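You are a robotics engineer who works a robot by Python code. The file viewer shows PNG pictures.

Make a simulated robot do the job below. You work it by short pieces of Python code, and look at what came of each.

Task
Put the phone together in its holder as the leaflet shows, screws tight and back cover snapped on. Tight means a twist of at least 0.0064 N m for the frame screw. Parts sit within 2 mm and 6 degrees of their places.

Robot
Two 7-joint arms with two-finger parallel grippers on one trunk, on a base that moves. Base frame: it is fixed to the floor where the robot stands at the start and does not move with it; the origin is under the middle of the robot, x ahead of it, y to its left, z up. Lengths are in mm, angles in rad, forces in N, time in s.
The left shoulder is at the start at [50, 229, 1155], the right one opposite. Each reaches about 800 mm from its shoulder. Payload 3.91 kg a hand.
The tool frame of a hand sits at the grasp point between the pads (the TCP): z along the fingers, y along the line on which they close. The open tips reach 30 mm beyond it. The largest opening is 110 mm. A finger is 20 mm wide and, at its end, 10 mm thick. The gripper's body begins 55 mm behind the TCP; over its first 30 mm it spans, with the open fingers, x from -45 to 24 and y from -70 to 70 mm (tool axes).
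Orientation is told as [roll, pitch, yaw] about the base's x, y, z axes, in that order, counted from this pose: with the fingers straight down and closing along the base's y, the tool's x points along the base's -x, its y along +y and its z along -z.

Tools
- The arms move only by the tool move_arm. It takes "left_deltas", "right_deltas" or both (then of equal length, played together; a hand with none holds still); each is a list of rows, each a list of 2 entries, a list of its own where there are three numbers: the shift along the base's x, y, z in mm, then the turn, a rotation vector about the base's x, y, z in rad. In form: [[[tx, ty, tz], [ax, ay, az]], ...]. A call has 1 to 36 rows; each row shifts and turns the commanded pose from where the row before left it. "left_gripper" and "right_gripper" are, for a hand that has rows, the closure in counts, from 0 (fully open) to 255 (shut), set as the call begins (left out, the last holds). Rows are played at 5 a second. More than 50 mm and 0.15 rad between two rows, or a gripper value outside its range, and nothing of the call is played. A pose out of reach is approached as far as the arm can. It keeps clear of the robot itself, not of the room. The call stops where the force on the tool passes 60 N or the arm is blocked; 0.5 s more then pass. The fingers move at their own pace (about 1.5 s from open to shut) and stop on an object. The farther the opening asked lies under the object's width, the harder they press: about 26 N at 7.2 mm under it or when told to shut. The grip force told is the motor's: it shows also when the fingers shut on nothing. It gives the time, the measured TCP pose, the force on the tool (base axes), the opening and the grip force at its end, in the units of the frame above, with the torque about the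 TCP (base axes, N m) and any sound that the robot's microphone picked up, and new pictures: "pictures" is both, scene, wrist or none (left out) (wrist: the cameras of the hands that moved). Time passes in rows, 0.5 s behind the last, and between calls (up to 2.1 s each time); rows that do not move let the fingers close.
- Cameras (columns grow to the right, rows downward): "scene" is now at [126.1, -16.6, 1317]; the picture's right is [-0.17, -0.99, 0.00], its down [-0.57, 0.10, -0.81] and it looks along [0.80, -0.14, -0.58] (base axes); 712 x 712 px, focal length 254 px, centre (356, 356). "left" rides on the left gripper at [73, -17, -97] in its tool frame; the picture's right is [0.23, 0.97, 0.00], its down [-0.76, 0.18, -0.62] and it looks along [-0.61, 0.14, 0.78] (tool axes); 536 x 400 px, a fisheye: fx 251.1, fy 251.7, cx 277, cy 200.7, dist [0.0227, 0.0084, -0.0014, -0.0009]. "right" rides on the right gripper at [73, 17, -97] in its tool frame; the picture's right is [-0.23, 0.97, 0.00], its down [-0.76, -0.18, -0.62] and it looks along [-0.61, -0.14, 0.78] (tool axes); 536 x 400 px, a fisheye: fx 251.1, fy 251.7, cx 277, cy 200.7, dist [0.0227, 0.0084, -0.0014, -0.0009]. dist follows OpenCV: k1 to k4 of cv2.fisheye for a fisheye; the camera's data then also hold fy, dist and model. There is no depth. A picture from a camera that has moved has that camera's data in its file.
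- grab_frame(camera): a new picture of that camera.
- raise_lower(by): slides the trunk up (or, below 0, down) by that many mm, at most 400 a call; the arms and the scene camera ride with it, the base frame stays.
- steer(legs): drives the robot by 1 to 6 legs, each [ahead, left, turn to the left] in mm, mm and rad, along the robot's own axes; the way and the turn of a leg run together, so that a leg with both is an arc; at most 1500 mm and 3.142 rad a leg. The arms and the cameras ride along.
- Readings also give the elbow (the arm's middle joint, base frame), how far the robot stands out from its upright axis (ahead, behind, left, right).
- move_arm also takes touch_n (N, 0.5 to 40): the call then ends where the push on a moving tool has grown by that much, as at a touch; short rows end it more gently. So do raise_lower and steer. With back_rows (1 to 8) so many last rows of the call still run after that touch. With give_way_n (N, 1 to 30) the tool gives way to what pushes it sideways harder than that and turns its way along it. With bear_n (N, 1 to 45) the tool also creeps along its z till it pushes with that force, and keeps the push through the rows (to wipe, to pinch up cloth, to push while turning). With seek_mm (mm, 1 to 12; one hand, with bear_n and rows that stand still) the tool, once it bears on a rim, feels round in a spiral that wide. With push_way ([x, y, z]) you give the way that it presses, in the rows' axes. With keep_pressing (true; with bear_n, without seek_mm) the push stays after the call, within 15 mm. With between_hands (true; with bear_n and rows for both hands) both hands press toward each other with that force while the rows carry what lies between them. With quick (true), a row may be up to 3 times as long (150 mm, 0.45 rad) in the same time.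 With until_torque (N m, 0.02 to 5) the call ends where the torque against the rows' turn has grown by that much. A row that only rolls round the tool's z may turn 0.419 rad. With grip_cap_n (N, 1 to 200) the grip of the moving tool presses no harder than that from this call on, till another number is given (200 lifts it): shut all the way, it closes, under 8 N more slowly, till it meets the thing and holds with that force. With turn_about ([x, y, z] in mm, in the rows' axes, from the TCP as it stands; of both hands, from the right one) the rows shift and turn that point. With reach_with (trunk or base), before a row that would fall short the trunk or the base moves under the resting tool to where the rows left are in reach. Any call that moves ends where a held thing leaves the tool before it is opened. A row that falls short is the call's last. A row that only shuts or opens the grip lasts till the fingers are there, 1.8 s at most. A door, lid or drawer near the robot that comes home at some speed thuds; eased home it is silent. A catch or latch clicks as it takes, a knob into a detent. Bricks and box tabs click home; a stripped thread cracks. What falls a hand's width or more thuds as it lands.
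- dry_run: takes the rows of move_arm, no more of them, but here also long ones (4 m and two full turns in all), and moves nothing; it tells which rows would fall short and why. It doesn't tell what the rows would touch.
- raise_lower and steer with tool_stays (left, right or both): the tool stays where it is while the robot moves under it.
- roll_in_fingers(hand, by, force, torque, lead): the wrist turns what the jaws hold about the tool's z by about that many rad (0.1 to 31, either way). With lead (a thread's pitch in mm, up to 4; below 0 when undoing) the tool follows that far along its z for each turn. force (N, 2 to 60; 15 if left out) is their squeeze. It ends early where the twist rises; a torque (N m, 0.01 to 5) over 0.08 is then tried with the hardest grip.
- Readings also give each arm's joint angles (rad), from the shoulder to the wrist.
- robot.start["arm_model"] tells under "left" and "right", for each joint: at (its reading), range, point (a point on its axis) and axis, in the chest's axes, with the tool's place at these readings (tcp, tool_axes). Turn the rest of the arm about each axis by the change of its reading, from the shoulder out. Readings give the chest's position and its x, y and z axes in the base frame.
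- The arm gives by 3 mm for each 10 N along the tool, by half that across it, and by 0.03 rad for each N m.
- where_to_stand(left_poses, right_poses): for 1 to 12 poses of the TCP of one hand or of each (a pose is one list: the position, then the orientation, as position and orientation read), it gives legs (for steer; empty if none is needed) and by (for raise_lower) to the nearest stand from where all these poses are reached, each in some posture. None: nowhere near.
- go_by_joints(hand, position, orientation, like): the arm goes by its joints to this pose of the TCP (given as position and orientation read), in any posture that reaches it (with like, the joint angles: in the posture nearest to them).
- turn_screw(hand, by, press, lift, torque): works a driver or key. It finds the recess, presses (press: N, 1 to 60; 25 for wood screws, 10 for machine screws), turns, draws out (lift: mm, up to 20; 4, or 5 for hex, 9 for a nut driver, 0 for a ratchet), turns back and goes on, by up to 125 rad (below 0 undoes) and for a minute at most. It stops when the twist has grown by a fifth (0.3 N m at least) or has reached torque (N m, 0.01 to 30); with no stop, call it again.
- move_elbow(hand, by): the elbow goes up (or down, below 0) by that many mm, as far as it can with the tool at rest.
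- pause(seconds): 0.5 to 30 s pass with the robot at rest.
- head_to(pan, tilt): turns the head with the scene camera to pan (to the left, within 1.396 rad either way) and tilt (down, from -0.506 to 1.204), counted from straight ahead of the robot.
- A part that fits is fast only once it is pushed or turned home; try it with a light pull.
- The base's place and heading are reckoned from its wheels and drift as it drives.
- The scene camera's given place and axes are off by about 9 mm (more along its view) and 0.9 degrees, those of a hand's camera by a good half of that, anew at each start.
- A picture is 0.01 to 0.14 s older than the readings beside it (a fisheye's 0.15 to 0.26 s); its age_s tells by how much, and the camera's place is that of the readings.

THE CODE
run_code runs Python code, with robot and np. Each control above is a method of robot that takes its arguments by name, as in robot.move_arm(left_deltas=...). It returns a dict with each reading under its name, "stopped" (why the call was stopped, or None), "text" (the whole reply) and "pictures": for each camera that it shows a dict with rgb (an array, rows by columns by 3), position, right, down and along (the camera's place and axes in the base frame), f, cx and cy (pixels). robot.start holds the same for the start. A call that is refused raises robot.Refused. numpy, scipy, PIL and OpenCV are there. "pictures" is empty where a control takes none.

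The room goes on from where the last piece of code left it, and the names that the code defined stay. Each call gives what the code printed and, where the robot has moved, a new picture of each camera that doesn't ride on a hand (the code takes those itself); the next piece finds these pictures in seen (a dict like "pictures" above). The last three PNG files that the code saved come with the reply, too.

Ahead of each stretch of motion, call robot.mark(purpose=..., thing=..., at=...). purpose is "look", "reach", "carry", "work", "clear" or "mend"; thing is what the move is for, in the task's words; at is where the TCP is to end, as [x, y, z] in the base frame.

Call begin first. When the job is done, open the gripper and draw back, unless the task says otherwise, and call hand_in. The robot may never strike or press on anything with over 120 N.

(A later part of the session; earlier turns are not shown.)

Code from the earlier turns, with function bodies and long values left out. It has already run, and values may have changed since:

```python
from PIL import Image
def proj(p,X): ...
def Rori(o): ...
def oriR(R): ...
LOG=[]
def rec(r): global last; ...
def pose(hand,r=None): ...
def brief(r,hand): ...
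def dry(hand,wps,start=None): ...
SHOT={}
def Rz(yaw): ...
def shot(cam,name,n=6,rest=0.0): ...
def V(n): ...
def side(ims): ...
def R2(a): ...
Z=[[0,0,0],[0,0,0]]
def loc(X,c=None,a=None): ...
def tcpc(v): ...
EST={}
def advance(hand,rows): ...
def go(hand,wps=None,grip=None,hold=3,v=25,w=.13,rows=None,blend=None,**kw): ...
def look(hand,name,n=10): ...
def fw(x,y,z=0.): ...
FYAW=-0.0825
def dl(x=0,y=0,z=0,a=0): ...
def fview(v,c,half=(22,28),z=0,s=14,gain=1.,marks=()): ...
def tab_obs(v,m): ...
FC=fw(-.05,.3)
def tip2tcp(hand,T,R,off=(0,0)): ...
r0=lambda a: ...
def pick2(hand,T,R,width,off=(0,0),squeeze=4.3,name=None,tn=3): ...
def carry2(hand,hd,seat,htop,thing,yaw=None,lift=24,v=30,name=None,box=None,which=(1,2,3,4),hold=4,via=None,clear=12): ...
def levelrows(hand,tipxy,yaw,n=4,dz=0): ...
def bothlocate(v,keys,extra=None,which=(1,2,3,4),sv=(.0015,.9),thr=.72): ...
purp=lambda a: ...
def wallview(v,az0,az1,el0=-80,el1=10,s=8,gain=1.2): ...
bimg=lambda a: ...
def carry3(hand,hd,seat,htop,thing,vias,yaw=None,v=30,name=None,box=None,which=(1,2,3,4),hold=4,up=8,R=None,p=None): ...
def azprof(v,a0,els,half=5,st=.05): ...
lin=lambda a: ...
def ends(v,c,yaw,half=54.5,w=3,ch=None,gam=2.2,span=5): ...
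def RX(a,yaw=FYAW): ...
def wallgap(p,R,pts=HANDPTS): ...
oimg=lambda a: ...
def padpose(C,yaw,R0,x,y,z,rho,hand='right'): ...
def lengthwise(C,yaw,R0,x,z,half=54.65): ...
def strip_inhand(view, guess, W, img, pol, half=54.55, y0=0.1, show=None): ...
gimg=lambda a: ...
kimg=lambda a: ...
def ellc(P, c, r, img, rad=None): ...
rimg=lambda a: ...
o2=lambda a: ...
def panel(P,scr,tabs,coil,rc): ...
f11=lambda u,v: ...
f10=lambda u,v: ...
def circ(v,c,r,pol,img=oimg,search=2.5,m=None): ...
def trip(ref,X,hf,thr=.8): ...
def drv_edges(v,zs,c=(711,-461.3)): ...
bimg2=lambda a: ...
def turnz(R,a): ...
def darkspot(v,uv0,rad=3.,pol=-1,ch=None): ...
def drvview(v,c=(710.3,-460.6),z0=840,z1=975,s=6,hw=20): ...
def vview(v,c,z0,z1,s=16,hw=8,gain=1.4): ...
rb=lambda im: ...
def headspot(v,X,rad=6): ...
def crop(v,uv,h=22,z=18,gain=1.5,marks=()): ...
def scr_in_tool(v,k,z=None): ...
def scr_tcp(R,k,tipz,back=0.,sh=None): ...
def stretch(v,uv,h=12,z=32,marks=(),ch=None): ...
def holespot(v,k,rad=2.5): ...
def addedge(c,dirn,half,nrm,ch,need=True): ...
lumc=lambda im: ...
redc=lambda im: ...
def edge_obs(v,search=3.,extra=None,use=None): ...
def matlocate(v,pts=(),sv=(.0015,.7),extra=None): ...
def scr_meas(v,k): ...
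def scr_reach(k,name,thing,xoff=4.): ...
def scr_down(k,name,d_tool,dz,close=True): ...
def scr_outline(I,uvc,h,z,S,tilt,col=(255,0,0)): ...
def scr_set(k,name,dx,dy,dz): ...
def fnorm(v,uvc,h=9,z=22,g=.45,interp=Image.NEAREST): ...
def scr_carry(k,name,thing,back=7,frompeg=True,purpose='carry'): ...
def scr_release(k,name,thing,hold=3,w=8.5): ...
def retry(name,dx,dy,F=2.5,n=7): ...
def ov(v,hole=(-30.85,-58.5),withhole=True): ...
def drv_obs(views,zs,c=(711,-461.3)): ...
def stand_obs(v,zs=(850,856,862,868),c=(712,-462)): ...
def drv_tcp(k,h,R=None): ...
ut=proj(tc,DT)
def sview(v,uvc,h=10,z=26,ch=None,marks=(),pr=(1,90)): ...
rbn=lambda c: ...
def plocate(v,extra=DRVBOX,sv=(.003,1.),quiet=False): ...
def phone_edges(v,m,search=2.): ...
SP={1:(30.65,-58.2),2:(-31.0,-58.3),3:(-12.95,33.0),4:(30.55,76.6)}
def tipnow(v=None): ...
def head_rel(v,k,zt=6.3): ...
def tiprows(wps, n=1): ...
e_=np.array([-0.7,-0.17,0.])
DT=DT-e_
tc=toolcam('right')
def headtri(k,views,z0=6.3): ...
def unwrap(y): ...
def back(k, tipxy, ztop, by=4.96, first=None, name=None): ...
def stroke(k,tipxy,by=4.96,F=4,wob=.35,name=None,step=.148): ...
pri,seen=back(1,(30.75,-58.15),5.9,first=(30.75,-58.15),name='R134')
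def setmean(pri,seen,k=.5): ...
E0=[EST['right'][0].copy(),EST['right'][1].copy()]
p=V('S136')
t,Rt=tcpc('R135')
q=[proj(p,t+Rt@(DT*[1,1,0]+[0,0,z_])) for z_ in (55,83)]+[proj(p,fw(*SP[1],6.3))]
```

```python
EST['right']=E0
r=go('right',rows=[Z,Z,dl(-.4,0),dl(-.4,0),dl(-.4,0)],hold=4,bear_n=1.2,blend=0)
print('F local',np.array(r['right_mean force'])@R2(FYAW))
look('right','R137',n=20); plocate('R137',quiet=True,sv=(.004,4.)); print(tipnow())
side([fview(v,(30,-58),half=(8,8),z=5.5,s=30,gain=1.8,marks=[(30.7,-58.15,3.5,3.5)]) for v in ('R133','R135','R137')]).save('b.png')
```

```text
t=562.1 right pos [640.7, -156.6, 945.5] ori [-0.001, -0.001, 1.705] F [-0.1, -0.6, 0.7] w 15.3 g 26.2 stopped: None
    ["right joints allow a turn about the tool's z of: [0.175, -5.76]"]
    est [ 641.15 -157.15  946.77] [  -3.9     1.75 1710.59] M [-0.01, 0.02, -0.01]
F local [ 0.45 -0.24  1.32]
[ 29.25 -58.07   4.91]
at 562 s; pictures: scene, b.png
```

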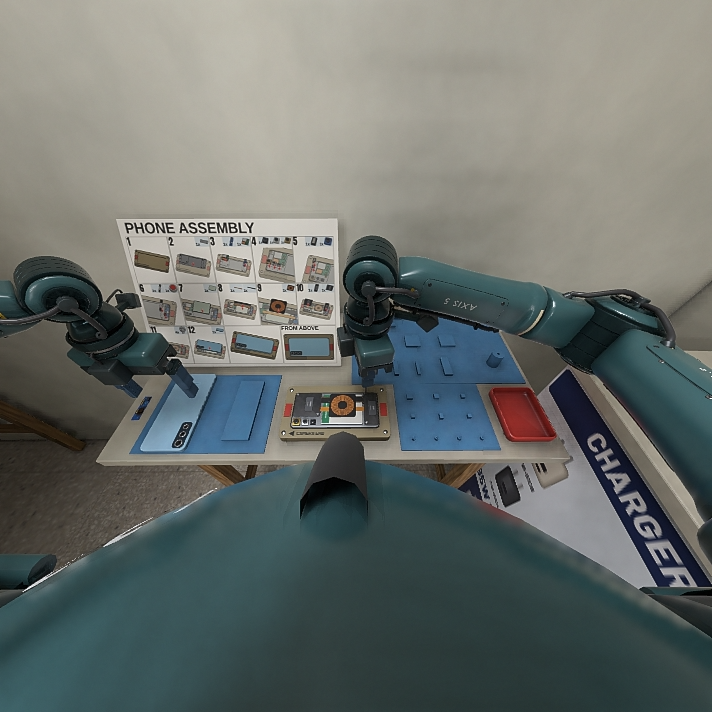

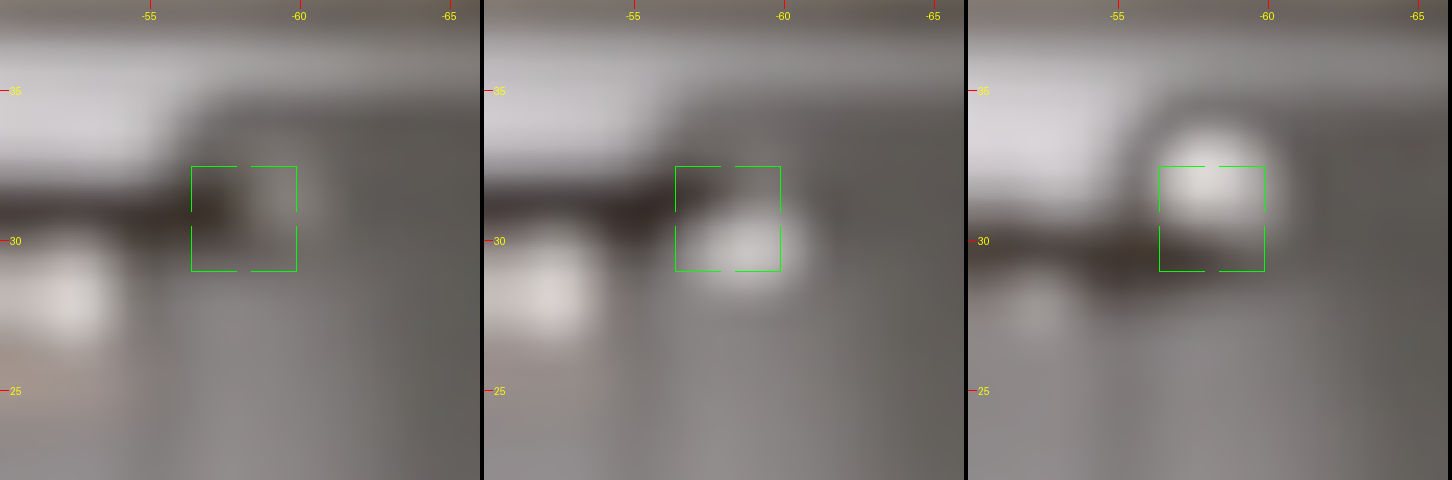

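```python
def stroke(k,tipxy,by=4.96,F=1.5,wob=.5,name=None,step=.148,w_om=1.15):
    l=tipnow(); y0=unwrap(oriR(EST['right'][1])[2]); n=int(np.ceil(by/step)); wps=[((tipxy[0],tipxy[1],l[2]-.8),Rz(y0),2)]
    for i in range(1,n+1):
        a_=i*w_om; w_=wob*abs(np.sin(i*.21)) if i<n-1 else 0
        wps.append(((tipxy[0]+w_*np.cos(a_),tipxy[1]+w_*np.sin(a_),l[2]-.8),Rz(y0-by*i/n),1))
    rows=tiprows(wps); assert len(rows)<=36
    r=rec(robot.move_arm(right_deltas=rows,bear_n=F,until_torque=0.02)); brief(r,'right'); print('   M',r['right_moment'])
    pm,Rm=pose('right'); Rn=Rz(oriR(Rm)[2]); EST['right']=[fw(tipxy[0],tipxy[1],pm[2]-83+.5-FC[2])-Rn@DT,Rn]
    if name:
        look('right',name,n=16); plocate(name,quiet=True,sv=(.004,4.)); s_=tipnow(); print('   seen',s_,'yaw',unwrap(oriR(EST['right'][1])[2]))
        EST['right']=[fw(tipxy[0],tipxy[1],pm[2]-83+.5-FC[2])-Rn@DT,Rn]
    return r
EST['right']=[fw(29.45,-58.1,5.3)-Rz(1.71)@DT,Rz(1.71)]
TXY=(30.8,-58.0)
pri,sn=back(1,TXY,5.8,first=(29.8,-58.1),name='R138',by=4.9)
setmean(pri,sn)
r=stroke(1,TXY,by=4.9,name='R139')
side([fview(v,(30,-58),half=(8,8),z=5.5,s=30,gain=1.8,marks=[(30.7,-58.15,3.5,3.5)]) for v in ('R138','R139')]).save('b.png')
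```

```text
t=566.0 right pos [645.5, -158.6, 946.9] ori [0.001, 0.003, 0.324] F [-0.2, -0.6, 0.2] w 15.3 g 26.1 stopped: None
    ["right joints allow a turn about the tool's z of: [5.061, -0.873]"]
    est [ 644.31 -158.4   948.25] [  0.     0.   326.81] M [0.02, 0.0, -0.01]
   prior [ 30.8 -58.    6.5] seen [ 31.8  -58.06   5.97]
t=573.7 right pos [642.7, -158.4, 945.2] ori [0.004, -0.003, 1.703] F [-2.0, 1.0, 0.7] w 15.3 g 25.8 stopped: None
    ["right joints allow a turn about the tool's z of: [0.175, -5.76]"]
   M [0.05, 0.18, 0.01]
   seen [ 30.92 -58.05   4.09] yaw -4.568250122872206
at 574 s; pictures: scene, b.png
```

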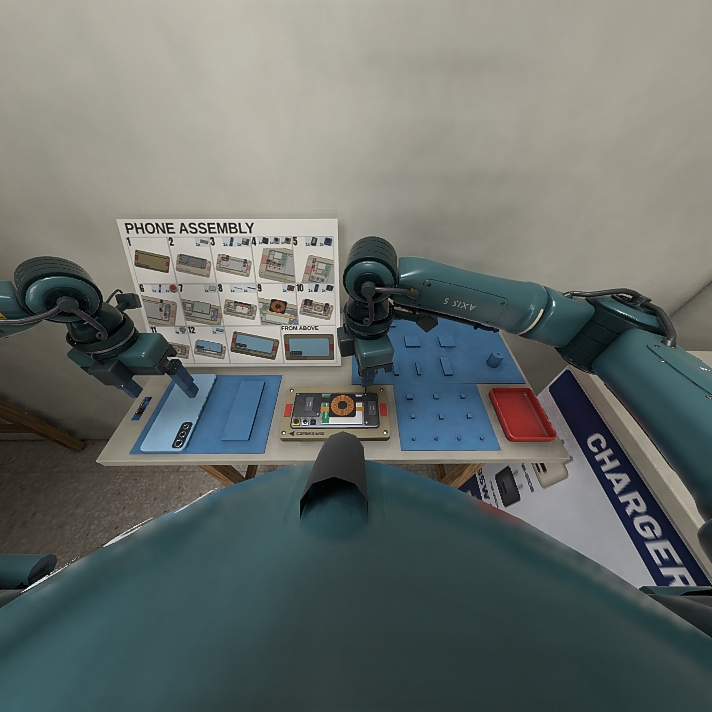

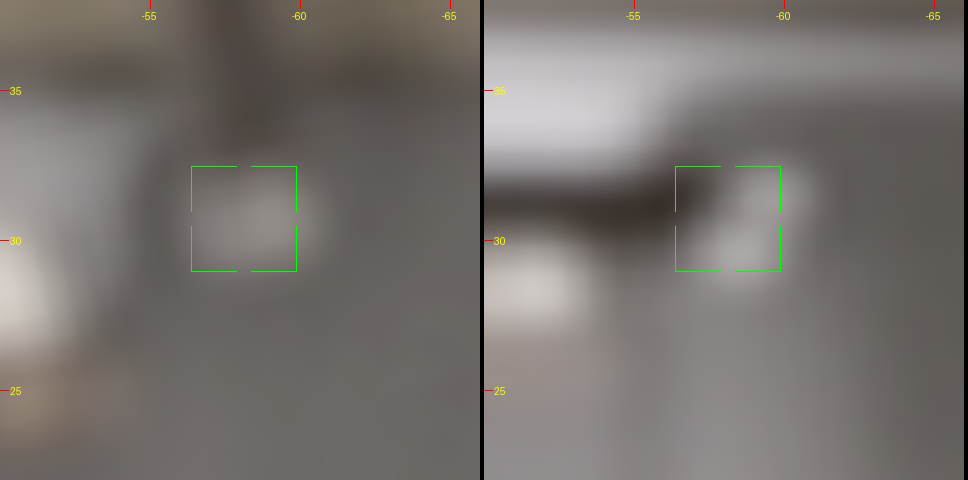

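```python
KL=2.0
def meanF(sec=.6):
    r=rec(robot.pause(seconds=sec)); return np.array(r['right_mean force'])@R2(FYAW)
def setcmd(xy,z):
    y0=oriR(EST['right'][1])[2]; EST['right']=[fw(xy[0],xy[1],z)-Rz(y0)@DT,Rz(y0)]
def find(tipxy,name,F=1.5,rmax=1.5,n=24):
    l=tipnow(); z=l[2]-.8; wps=[((tipxy[0],tipxy[1],z),None,2),((tipxy[0],tipxy[1],z),None,1)]
    for i in range(1,n+1):
        a_=i*np.pi/4; w_=.3+(rmax-.3)*i/n; wps.append(((tipxy[0]+w_*np.cos(a_),tipxy[1]+w_*np.sin(a_),z),None,1))
    wps.append(((tipxy[0],tipxy[1],z),None,2))
    r=rec(robot.move_arm(right_deltas=tiprows(wps),bear_n=F,touch_n=2.7)); brief(r,'right')
    pm,Rm=pose('right'); setcmd(tipxy,pm[2]-83+.7-FC[2]); Fm=meanF(); E0=list(EST['right'])
    look('right',name,n=16); plocate(name,quiet=True,sv=(.004,4.)); s_=tipnow(); EST['right']=E0
    print('   F',Fm,'seen',s_,'yaw',unwrap(oriR(E0[1])[2])); return Fm,s_
Fm=meanF(); print(Fm)
TXY=np.array([30.77,-57.95])
setcmd(TXY-Fm[:2]/KL,4.9)
pri,sn=back(1,TXY,5.8,first=TXY,name='R140',by=4.74)
setmean(pri,sn,.6)
Fm,s_=find(TXY,'R141')
```

```text
[-1.93  0.25 -0.08]
t=578.2 right pos [643.4, -159.3, 946.2] ori [0.002, 0.001, 0.163] F [-0.2, 0.4, -0.4] w 15.3 g 26.2 stopped: None
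    ["right joints allow a turn about the tool's z of: [4.887, -1.047]"]
    est [ 644.33 -158.62  948.25] [  0.     0.   159.81] M [0.01, 0.01, -0.01]
   prior [ 30.77 -57.95   6.5 ] seen [ 30.36 -58.79   5.38]
t=579.7 right pos [643.3, -159.2, 946.1] ori [0.002, 0.001, 0.163] F [-0.7, 1.2, 0.1] w 15.3 g 25.7 stopped: stopped in row 6 (right hand): the force on the tool changed by as much as was asked; the commanded pose now lies on the row's line, as far along as the tool got
    ["right joints allow a turn about the tool's z of: [4.887, -1.047]", "stopped in row 6 (right hand): the force on the tool changed by as much as was asked; the commanded pose now lies on the row's line, as far along as the tool got"]
   F [0.29 0.29 0.52] seen [ 30.26 -58.73   5.33] yaw 0.16357232677779887
at 580 s; pictures: scene
```

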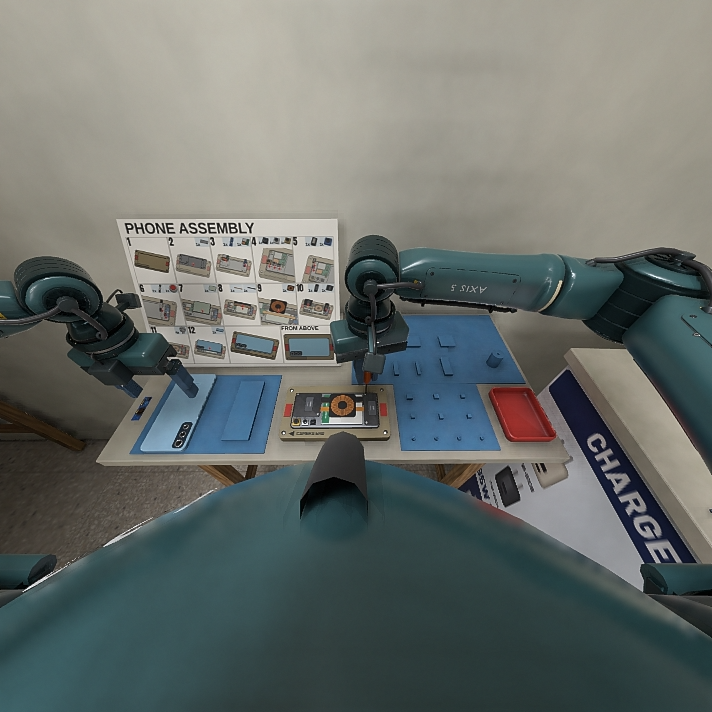

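```python
def find(tipxy,name,F=1.5,rmax=1.3,n=20,dz=0.):
    l=tipnow(); z=l[2]+dz; wps=[((tipxy[0],tipxy[1],z),None,2),((tipxy[0],tipxy[1],z),None,1)]
    for i in range(1,n+1):
        a_=i*np.pi/4; w_=.3+(rmax-.3)*i/n; wps.append(((tipxy[0]+w_*np.cos(a_),tipxy[1]+w_*np.sin(a_),z),None,1))
    wps.append(((tipxy[0],tipxy[1],z),None,2))
    r=rec(robot.move_arm(right_deltas=tiprows(wps)+[Z]*4,bear_n=F)); brief(r,'right')
    pm,Rm=pose('right'); setcmd(tipxy,pm[2]-83+.7-FC[2]); Fm=np.array(r['right_mean force'])@R2(FYAW); E0=list(EST['right'])
    look('right',name,n=16); plocate(name,quiet=True,sv=(.004,4.)); s_=tipnow(); EST['right']=E0
    print('   F',Fm,'seen',s_,'yaw',unwrap(oriR(E0[1])[2])); return Fm,s_
setcmd(s_[:2]-Fm[:2]/KL,5.3)
Fm,s_=find(TXY,'R142')
side([fview(v,(30,-58),half=(8,8),z=5.5,s=30,gain=1.8,marks=[(30.7,-58.15,3.5,3.5)]) for v in ('R140','R141','R142')]).save('b.png')
```

```text
t=586.4 right pos [644.8, -158.6, 945.7] ori [0.0, -0.001, 0.163] F [0.3, -0.6, 2.1] w 15.3 g 26.2 stopped: None
    ["right joints allow a turn about the tool's z of: [4.887, -1.047]"]
   F [ 0.45 -0.7   0.95] seen [ 31.2  -58.08   4.39] yaw 0.16357232677779887
at 586 s; pictures: scene, b.png
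```

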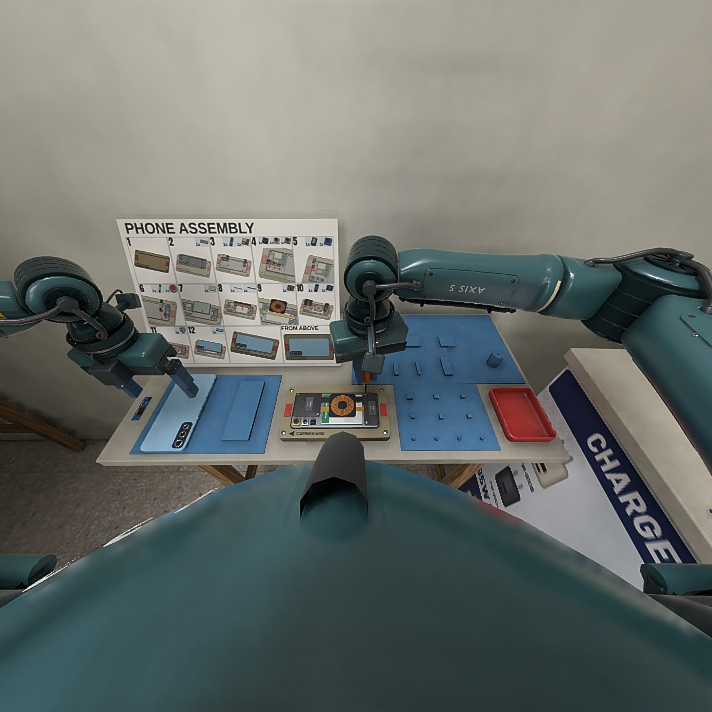

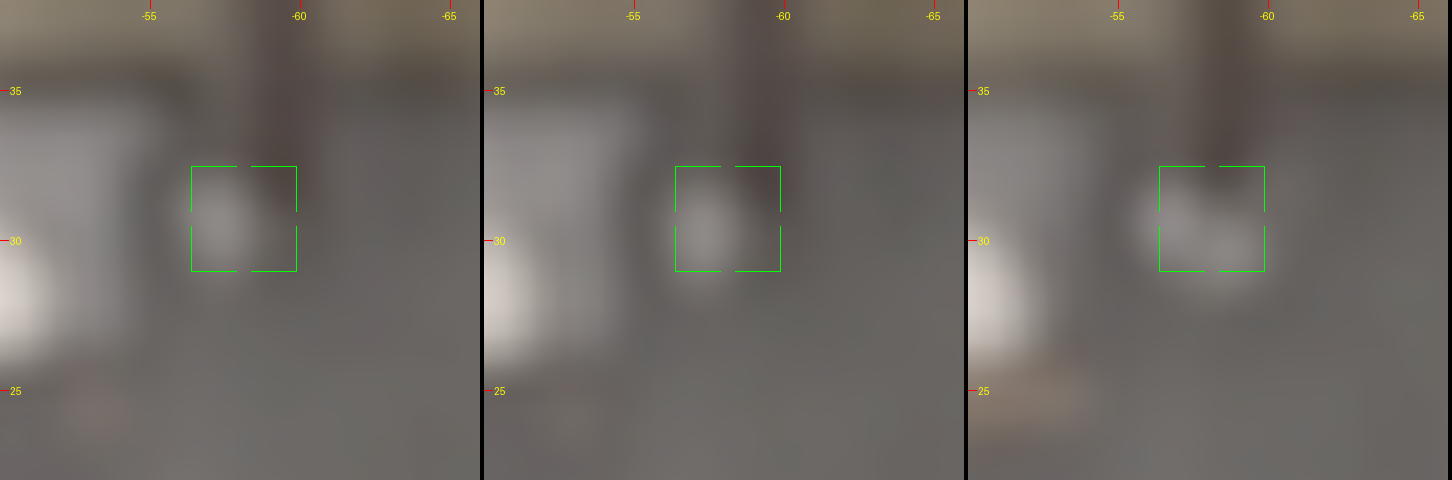

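```python
def drive(tipxy,Fm,by=4.74,F=4,name=None,step=.148):
    setcmd(np.array(tipxy)-.7*Fm[:2]/KL,tipnow()[2]); l=tipnow(); y0=unwrap(oriR(EST['right'][1])[2]); n=int(np.ceil(by/step-1e-6))
    rows=tiprows([((tipxy[0],tipxy[1],l[2]),Rz(y0),1)]+[((tipxy[0],tipxy[1],l[2]),Rz(y0-by*i/n),1) for i in range(1,n+1)]); rows+=[Z]*min(3,36-len(rows))
    r=rec(robot.move_arm(right_deltas=rows,bear_n=F,until_torque=0.02)); brief(r,'right')
    pm,Rm=pose('right'); Rn=Rz(oriR(Rm)[2]); EST['right']=[fw(tipxy[0],tipxy[1],pm[2]-83+.5-FC[2])-Rn@DT,Rn]; E0=list(EST['right'])
    Fm=np.array(r['right_mean force'])@R2(FYAW) if 'right_mean force' in r and not r['stopped'] else meanF()
    look('right',name,n=16); plocate(name,quiet=True,sv=(.004,4.)); s_=tipnow(); EST['right']=E0
    print('   M',r['right_moment'],'F',Fm,'seen',s_,'yaw',unwrap(oriR(Rn)[2]),'turned',y0-unwrap(oriR(Rn)[2])); return r,Fm,s_
r,Fm,s_=drive(TXY,Fm,name='R143')
side([fview(v,(30,-58),half=(8,8),z=5.5,s=30,gain=1.8,marks=[(30.7,-58.15,3.5,3.5)]) for v in ('R139','R143')]).save('b.png')
```

```text
t=593.9 right pos [642.9, -157.2, 944.7] ori [0.01, 0.003, 1.849] F [0.2, -0.5, 0.0] w 15.3 g 26.2 stopped: stopped in row 34 (right hand): the torque grew by the amount asked; the commanded pose is now the measured one
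    ["right joints allow a turn about the tool's z of: [0.349, -5.585]", 'stopped in row 34 (right hand): the torque grew by the amount asked; the commanded pose is now the measured one']
   M [0.0, -0.01, 0.03] F [-0.17 -0.12  0.17] seen [ 30.83 -58.02   4.2 ] yaw -4.434185307179586 turned 4.597757633957385
at 594 s; pictures: scene, b.png
```

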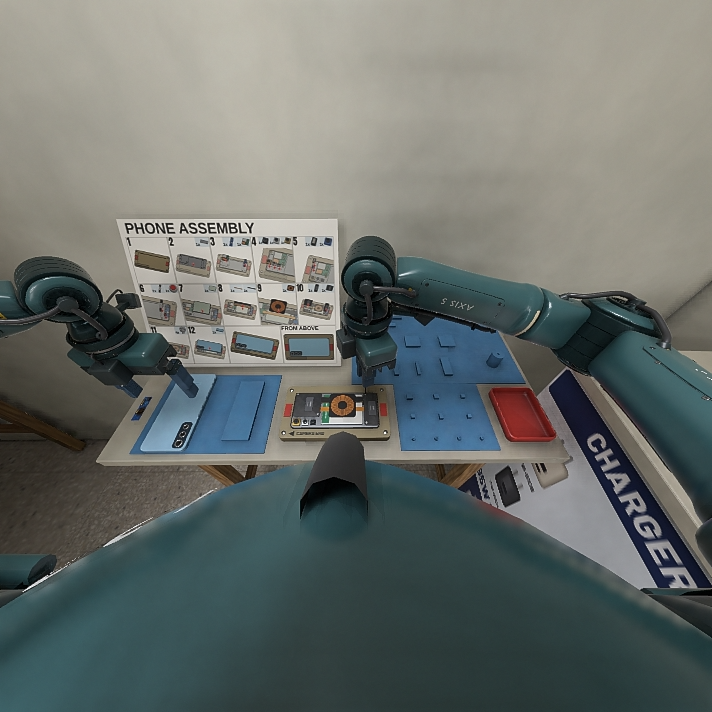

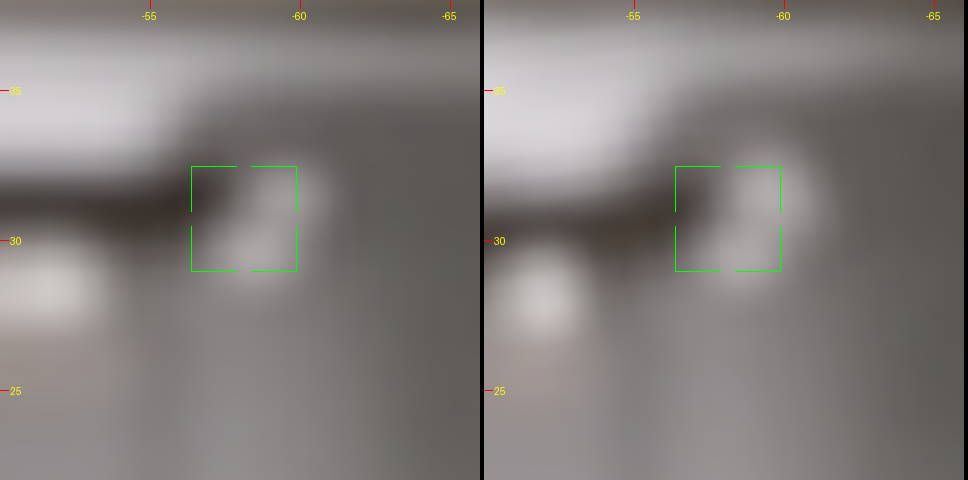

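```python
def nudge(tipxy,n=9,step=.03,F=3):
    l=tipnow(); y0=unwrap(oriR(EST['right'][1])[2]); yr0=unwrap(last['right_orientation'][2])
    rows=[Z]*3+tiprows([((l[0],l[1],l[2]),Rz(y0-step*i),1) for i in range(1,n+1)])+[Z]*3
    r=rec(robot.move_arm(right_deltas=rows,bear_n=F,until_torque=0.02)); brief(r,'right')
    yr=unwrap(r['right_orientation'][2]); Rn=Rz(y0+yr-yr0); EST['right']=[fw(*l)-Rn@DT,Rn]
    print('   turned %.3f'%(yr0-yr),'M',r['right_moment']); return r
r=nudge(TXY)
```

```text
t=596.0 right pos [642.7, -157.3, 944.7] ori [0.005, 0.001, 1.831] F [-0.2, -0.4, 0.4] w 15.3 g 26.3 stopped: stopped in row 6 (right hand): the torque grew by the amount asked; the commanded pose is now the measured one
    ["right joints allow a turn about the tool's z of: [0.349, -5.585]", 'stopped in row 6 (right hand): the torque grew by the amount asked; the commanded pose is now the measured one']
   turned 0.018 M [0.05, -0.01, 0.08]
at 596 s; pictures: scene
```

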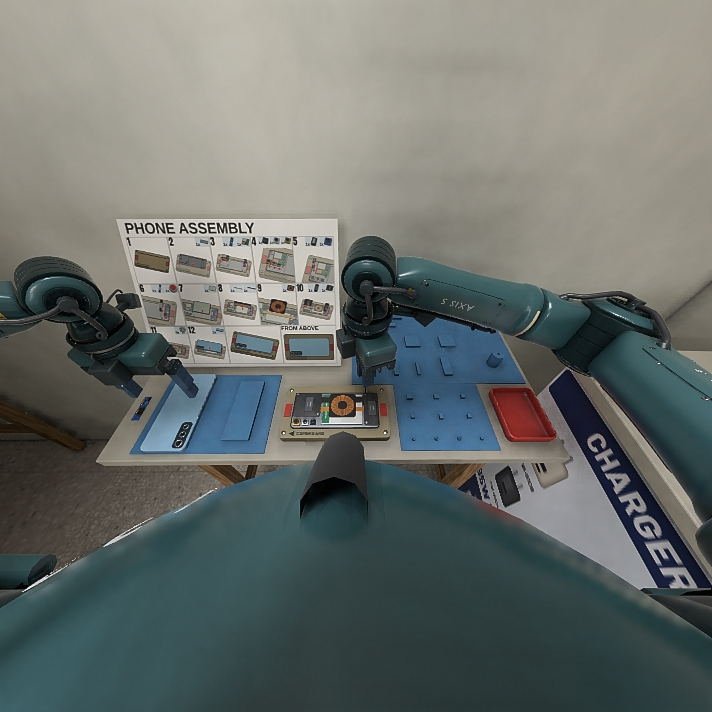

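```python
def twist(n=10):
    M=[];F=[]
    for i in range(n):
        r=rec(robot.pause(seconds=.5)); M.append(r['right_moment'][2]); F.append(r['right_mean force'])
        if 'heard' in r['text']: print(r['text'])
    F=np.mean(F,0); rr=EST['right'][1]@DT; m=np.mean(M)-np.cross(rr,F)[2]/1000
    print('   twist %.4f +- %.4f'%(m,.02/np.sqrt(n)),np.round(M,2),'F',np.round(F,2)); return m
twist(10)
print([l_['text'].split('heard')[1][:30] for l_ in LOG[-40:] if 'heard' in l_.get('text','')])
```

```text
twist 0.0571 +- 0.0063 [0.07 0.06 0.07 0.05 0.02 0.08 0.07 0.06 0.06 0.03] F [-0.03 -0.02  0.15]
[]
at 601 s; pictures: scene
```

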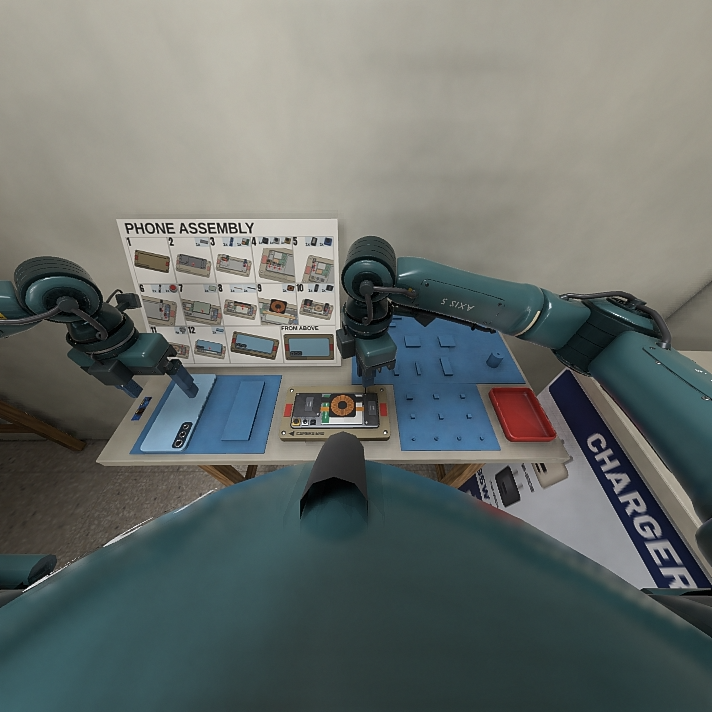

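```python
DT_old=DT.copy(); l=tipnow(); DT=np.array([1.8,0.08,83.])
def hop(k,tipxy,yaw,name,ztop=6.0,thing='frame screw',zfly=12.):
    # ease the twist, lift out, fly to screw k while the wrist turns back, stop just above its head
    l=tipnow(); y0=unwrap(oriR(EST['right'][1])[2]); robot.mark(purpose='work',thing=thing,at=list(map(float,fw(tipxy[0],tipxy[1],4.5)-Rz(yaw)@DT)))
    rows=tiprows([((l[0],l[1],l[2]),Rz(y0+.05),1),((l[0],l[1],l[2]),None,1),((l[0],l[1],l[2]+1.5),None,1),((l[0],l[1],zfly),None,2)])
    E0=[EST['right'][0].copy(),EST['right'][1].copy()]; advance('right',rows); y1=y0+.05; n=int(np.ceil(abs(yaw-y1)/.147)); l1=tipnow(); wps=[]
    for i in range(1,n+1):
        f_=i/n; f_=f_*f_*(3-2*f_); wps.append(((l1[0]+f_*(tipxy[0]-l1[0]),l1[1]+f_*(tipxy[1]-l1[1]),zfly-max(0,i-n+3)*1.0),Rz(y1+(yaw-y1)*i/n),1))
    wps+=[((tipxy[0],tipxy[1],ztop+1.6),None,1),((tipxy[0],tipxy[1],ztop+1.2),None,1)]
    rows+=tiprows(wps); EST['right']=E0
    go('right',rows=rows,hold=3,blend=0); pri=tipnow(); look('right',name,n=16); plocate(name,quiet=True,sv=(.004,3.)); print('   prior',pri,'seen',tipnow(),'ori',oriR(EST['right'][1])); return pri,tipnow()
rows_test=None
EST['right']=[fw(30.83,-58.1,4.3)-Rz(1.835)@DT,Rz(1.835)]
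TXY=np.array([-30.95,-58.3])
dry('right',[(fw(*TXY,12)-Rz(-2.5)@DT,Rz(-2.5)),(fw(*TXY,12)-Rz(-.5)@DT,Rz(-.5)),(fw(*TXY,5)-Rz(1.15)@DT,Rz(1.15))])
```

```text
every row is in reach
at 601 s; pictures: scene
```

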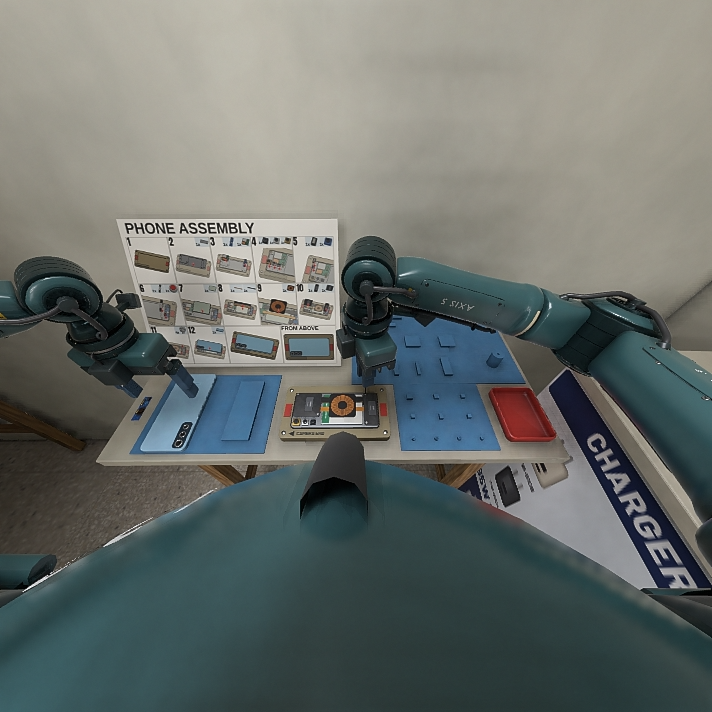

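```python
def hop(k,tipxy,yaw,name,ztop=6.0,thing='frame screw',zfly=12.):
    l=tipnow(); Rn=EST['right'][1]; y0=unwrap(oriR(Rn)[2]); robot.mark(purpose='work',thing=thing,at=list(map(float,fw(tipxy[0],tipxy[1],4.5)-Rz(yaw)@DT)))
    y1=y0+.05; wps=[(l,R2(.05)@Rn,1),(l,None,1),((l[0],l[1],l[2]+1.5),None,1),((l[0],l[1],l[2]+4.5),Rz(y1+.1),1)]; y1+=.1
    n=max(4,int(np.ceil(np.hypot(*(tipxy-l[:2]))/18)))
    for i in range(1,n+1):
        f_=i/n; f_=f_*f_*(3-2*f_); y1=min(yaw,y1+.145); wps.append(((l[0]+f_*(tipxy[0]-l[0]),l[1]+f_*(tipxy[1]-l[1]),zfly-(2 if i==n else 0)),Rz(y1),1))
    rows=tiprows(wps); rest=yaw-y1-.2
    if rest>0: m_=int(np.ceil(rest/.415)); rows+=[[[0,0,0],[0,0,rest/m_]]]*m_
    E0=[EST['right'][0].copy(),EST['right'][1].copy()]; advance('right',rows)
    rows+=tiprows([((tipxy[0],tipxy[1],ztop+2.2),Rz(yaw-.07),1),((tipxy[0],tipxy[1],ztop+1.2),Rz(yaw),1)]); EST['right']=E0; print(len(rows),'rows')
    go('right',rows=rows,hold=3,blend=0); pri=tipnow(); look('right',name,n=16); plocate(name,quiet=True,sv=(.004,3.)); print('   prior',pri,'seen',tipnow(),'ori',oriR(EST['right'][1])*1000); return pri,tipnow()
print(oriR(tcpc('R143')[1])*1000)
Rn=Rori([0.005,0.001,1.835]); EST['right']=[fw(30.83,-58.1,4.3)-Rn@DT,Rn]
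pri,sn=hop(2,TXY,1.15,'R144')
side([fview('R144',(-31,-58),half=(8,8),z=5.8,s=30,gain=1.8,marks=[(-30.95,-58.3,3.5,3.5)]),fview('R144',(30,-58),half=(8,8),z=5.8,s=30,gain=1.8,marks=[(30.8,-58.2,3.5,3.5)])]).save('b.png')
Image.fromarray(V('R144')['rgb']).resize((1072,800),Image.BICUBIC).save('a.png')
```

```text
[  -0.     -0.47 1848.19]
22 rows
t=606.2 right pos [582.4, -152.3, 946.6] ori [0.004, 0.0, 1.144] F [-0.9, 0.8, 0.3] w 15.3 g 26.8 stopped: None
    ["right joints allow a turn about the tool's z of: [5.76, -0.175]"]
    est [ 582.   -152.4   948.95] [   0.    0. 1150.] M [0.0, 0.03, 0.02]
   prior [-30.95 -58.3    7.2 ] seen [-29.89 -57.53   6.41] ori [  -3.94   -1.02 1143.92]
at 606 s; pictures: scene, b.png, a.png
```

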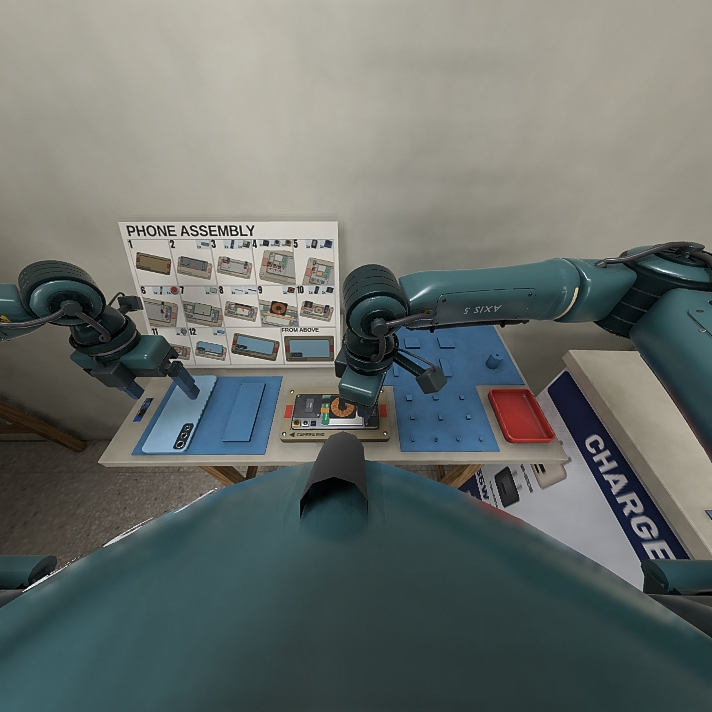

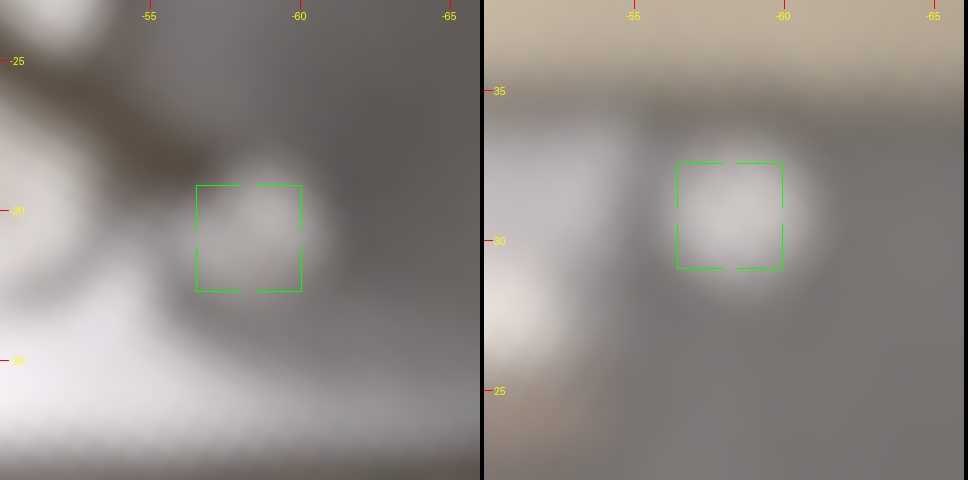

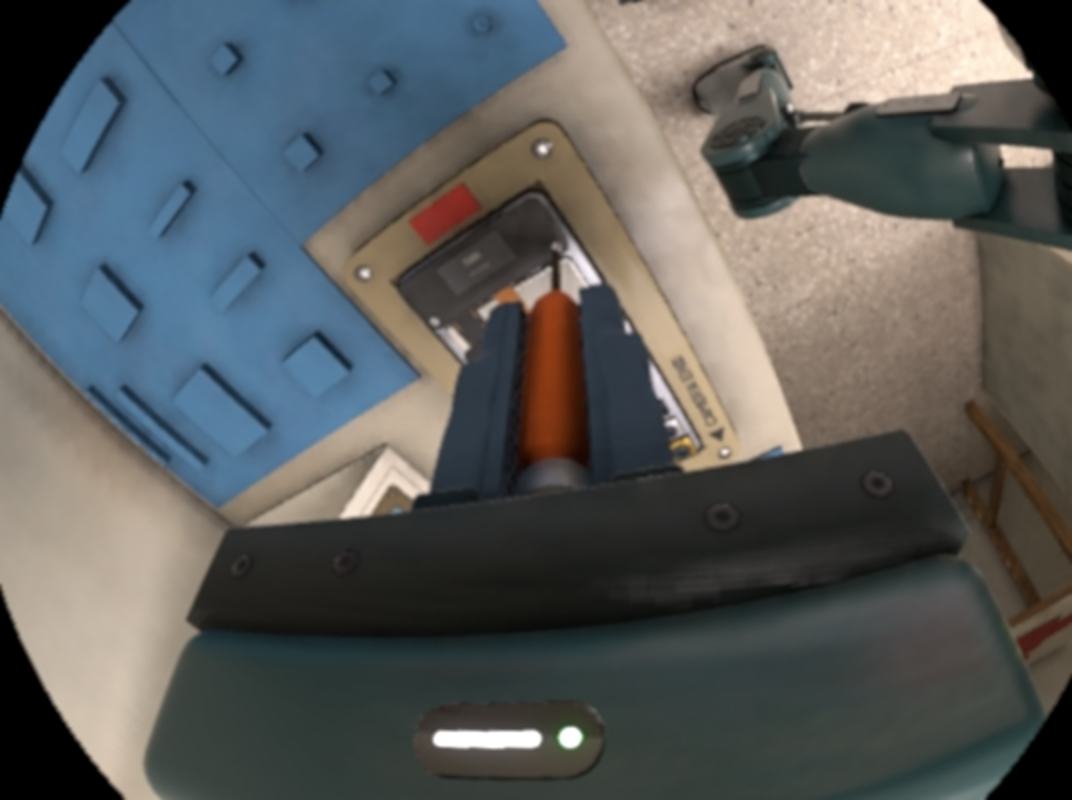

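```python
def seek_turn(tipxy,by,name,F=1.5,rmin=.35,rmax=1.05,n=29):
    l=tipnow(); y0=unwrap(oriR(EST['right'][1])[2]); z=l[2]; wps=[((tipxy[0],tipxy[1],z),Rz(y0),2)]
    for i in range(1,n+1):
        a_=i*np.pi/3.3; w_=(rmin+(rmax-rmin)*abs(np.sin(i*.27))) if i<n else 0
        wps.append(((tipxy[0]+w_*np.cos(a_),tipxy[1]+w_*np.sin(a_),z),Rz(y0-by*i/n),1))
    rows=tiprows(wps); rows+=[Z]*min(5,36-len(rows))
    r=rec(robot.move_arm(right_deltas=rows,bear_n=F,until_torque=0.02)); brief(r,'right')
    pm,Rm=pose('right'); Rn=Rz(oriR(Rm)[2] if r['stopped'] else y0-by); EST['right']=[fw(tipxy[0],tipxy[1],pm[2]-83+.7-FC[2])-Rn@DT,Rn]; E0=list(EST['right'])
    Fm=np.array(r['right_mean force'])@R2(FYAW) if 'right_mean force' in r and not r['stopped'] else meanF()
    look('right',name,n=16); plocate(name,quiet=True,sv=(.004,4.)); s_=tipnow(); EST['right']=E0
    print('   M',r['right_moment'],'F',Fm,'seen',s_,'yaw',unwrap(oriR(Rn)[2])); return r,Fm,s_
TXY=np.array([-30.95,-58.4])
Rn=Rori([-0.001,0,1.146]); EST['right']=[fw(TXY[0]+.8,TXY[1]+.95,6.4)-Rn@DT,Rn]
r,Fm,s_=seek_turn(TXY,2.77,'R145')
side([fview('R145',(-31,-58),half=(8,8),z=5.8,s=30,gain=1.8,marks=[(-30.95,-58.3,3.5,3.5)])]).save('b.png')
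```

```text
t=613.6 right pos [580.8, -154.0, 946.6] ori [0.002, -0.001, -1.622] F [0.2, -0.3, 1.1] w 15.3 g 25.9 stopped: None
    ["right joints allow a turn about the tool's z of: [2.967, -2.967]"]
   M [0.06, 0.01, -0.03] F [ 0.02 -0.39  1.35] seen [-30.96 -58.55   4.93] yaw -1.6239999999999997
at 614 s; pictures: scene, b.png
```

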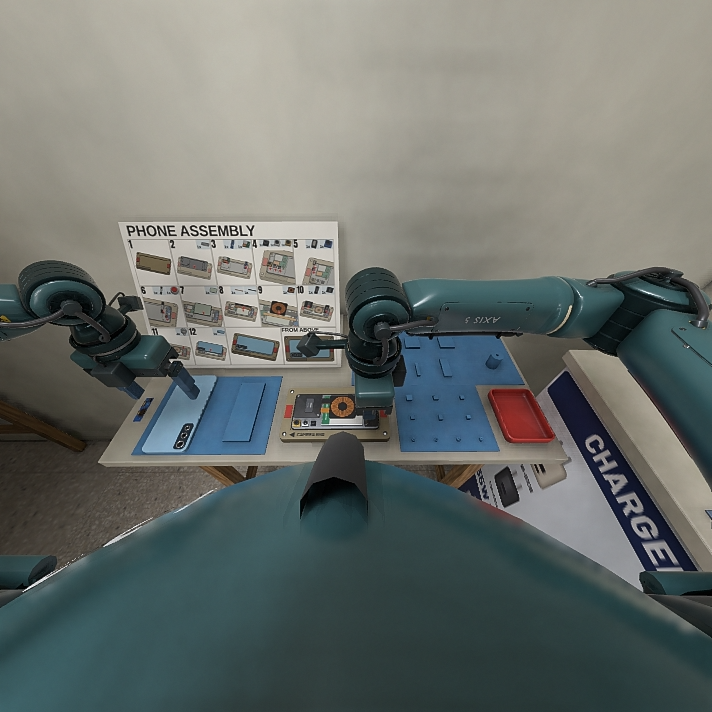

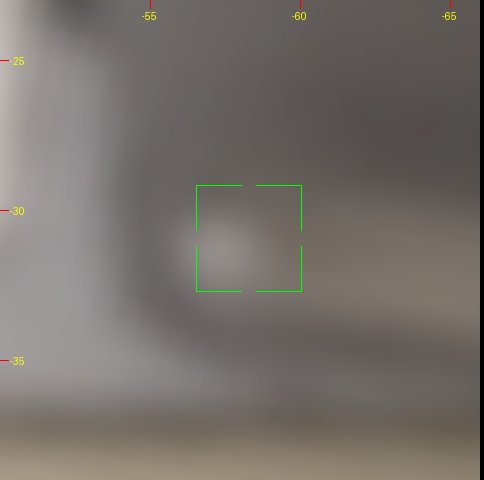

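```python
r,Fm,s_=drive(TXY,Fm,by=2.88,name='R146',step=.09)
if r['stopped']: twist(10)
```

```text
t=621.0 right pos [580.4, -152.3, 945.3] ori [-0.002, -0.001, 1.779] F [1.2, 1.7, 3.1] w 15.3 g 25.8 stopped: None
    ["right joints allow a turn about the tool's z of: [0.0, -5.934]"]
   M [0.1, -0.05, 0.01] F [0.24 1.62 3.24] seen [-31.13 -58.07   4.15] yaw -4.504185307179586 turned 2.8801853071795867
at 621 s; pictures: scene
```

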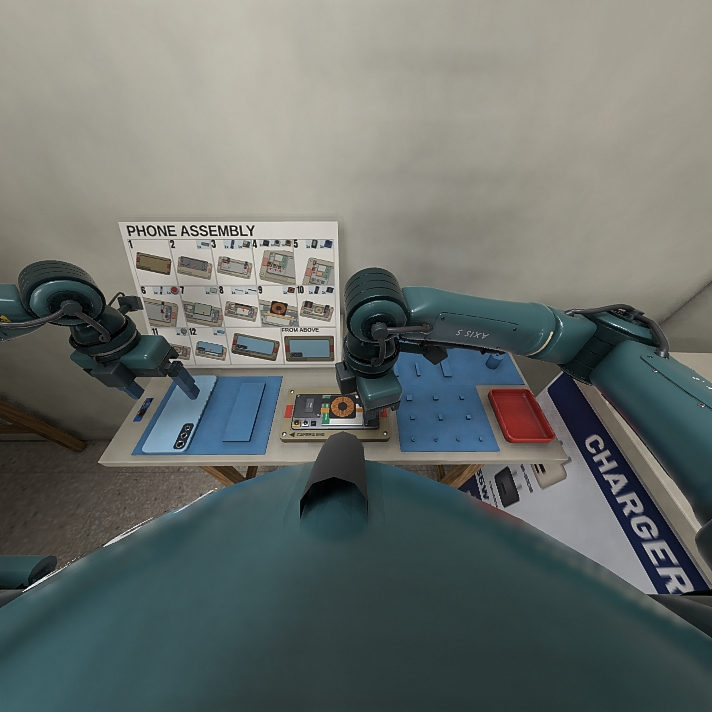

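```python
setcmd(TXY-Fm[:2]/KL,3.6)
pri,sn=back(2,TXY,5.8,first=TXY,name='R147',by=4.74)
setmean(pri,sn,.6)
```

```text
t=624.9 right pos [584.0, -152.4, 947.1] ori [0.005, 0.003, 0.232] F [-0.1, -0.7, 0.3] w 15.3 g 26.2 stopped: None
    ["right joints allow a turn about the tool's z of: [4.887, -1.222]"]
    est [ 582.95 -153.77  948.25] [  0.     0.   235.81] M [0.04, 0.0, -0.01]
   prior [-30.95 -58.4    6.5 ] seen [-31.14 -57.52   6.  ]
at 625 s; pictures: scene
```

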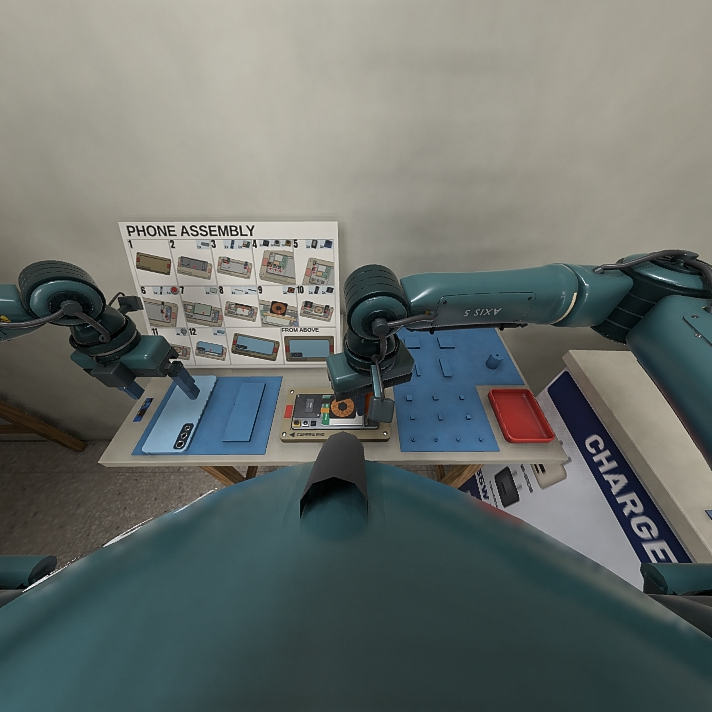

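```python
Fm,s_=find(TXY,'R148',rmax=1.2,n=16)
side([fview(v,(-31,-58),half=(8,8),z=5.5,s=30,gain=1.8,marks=[(-30.95,-58.3,3.5,3.5)]) for v in ('R147','R148')]).save('b.png')
```

```text
t=630.1 right pos [583.7, -154.1, 945.5] ori [0.005, 0.003, 0.23] F [-0.2, 0.0, 2.4] w 15.3 g 25.8 stopped: None
    ["right joints allow a turn about the tool's z of: [4.887, -1.222]"]
   F [-0.5  -0.18  1.49] seen [-30.56 -58.27   4.42] yaw 0.23292675579224476
at 630 s; pictures: scene, b.png
```

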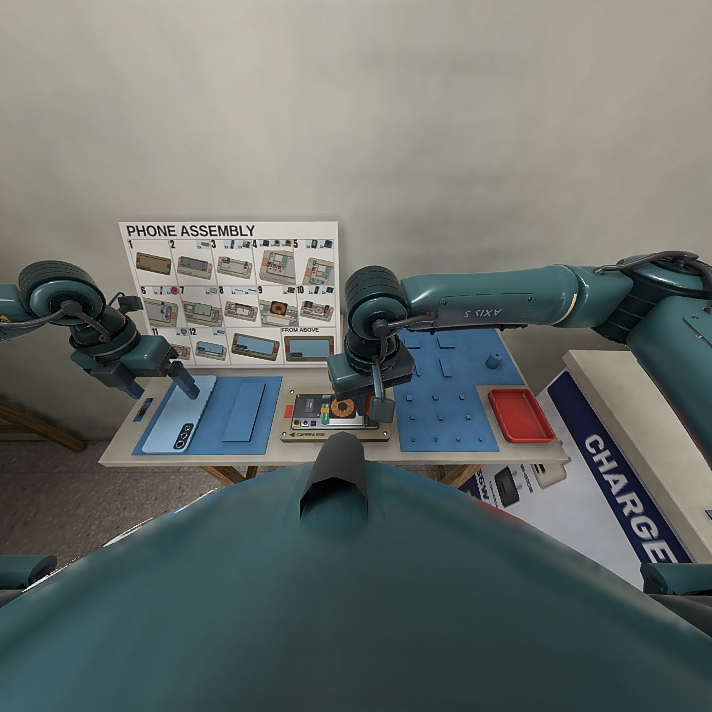

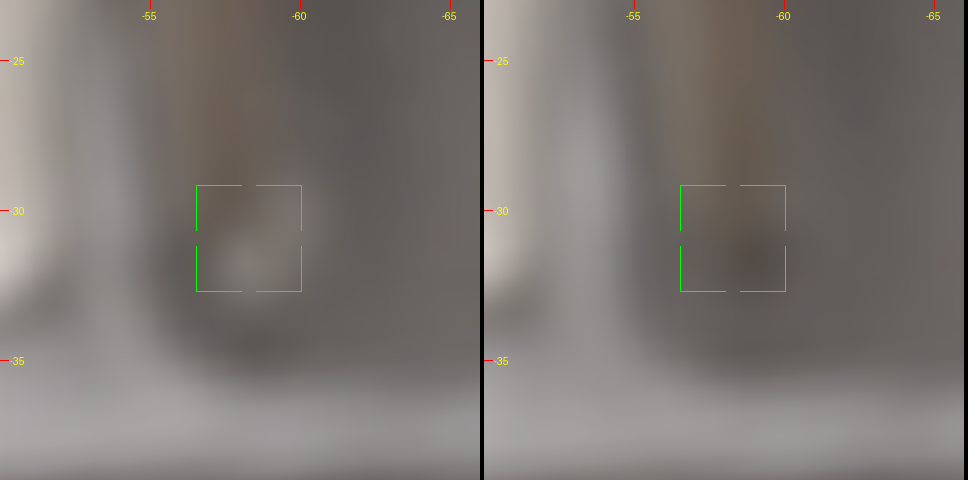

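```python
r,Fm,s_=drive(TXY,Fm,by=2.56,name='R149',step=.08)
if not r['stopped']: r,Fm,s_=drive(TXY,Fm,by=2.14,name='R150',step=.08)
if r['stopped']: twist(10)
```

```text
t=637.5 right pos [579.2, -156.6, 946.0] ori [0.0, 0.001, -2.321] F [-1.4, 0.6, 3.7] w 15.3 g 26.0 stopped: None
    ["right joints allow a turn about the tool's z of: [2.269, -3.665]"]
   M [-0.05, 0.12, -0.01] F [-1.46 -0.07  3.84] seen [-30.99 -58.49   4.34] yaw -2.320999999999999 turned 2.5539267557922436
t=643.9 right pos [580.9, -153.4, 946.4] ori [0.0, -0.005, 1.821] F [0.2, 2.5, 2.4] w 15.3 g 25.9 stopped: None
    ["right joints allow a turn about the tool's z of: [0.175, -5.934]"]
   M [0.13, -0.04, 0.02] F [0.41 1.76 3.28] seen [-31.01 -58.08   3.8 ] yaw -4.4621853071795865 turned 2.1411853071795877
at 644 s; pictures: scene
```

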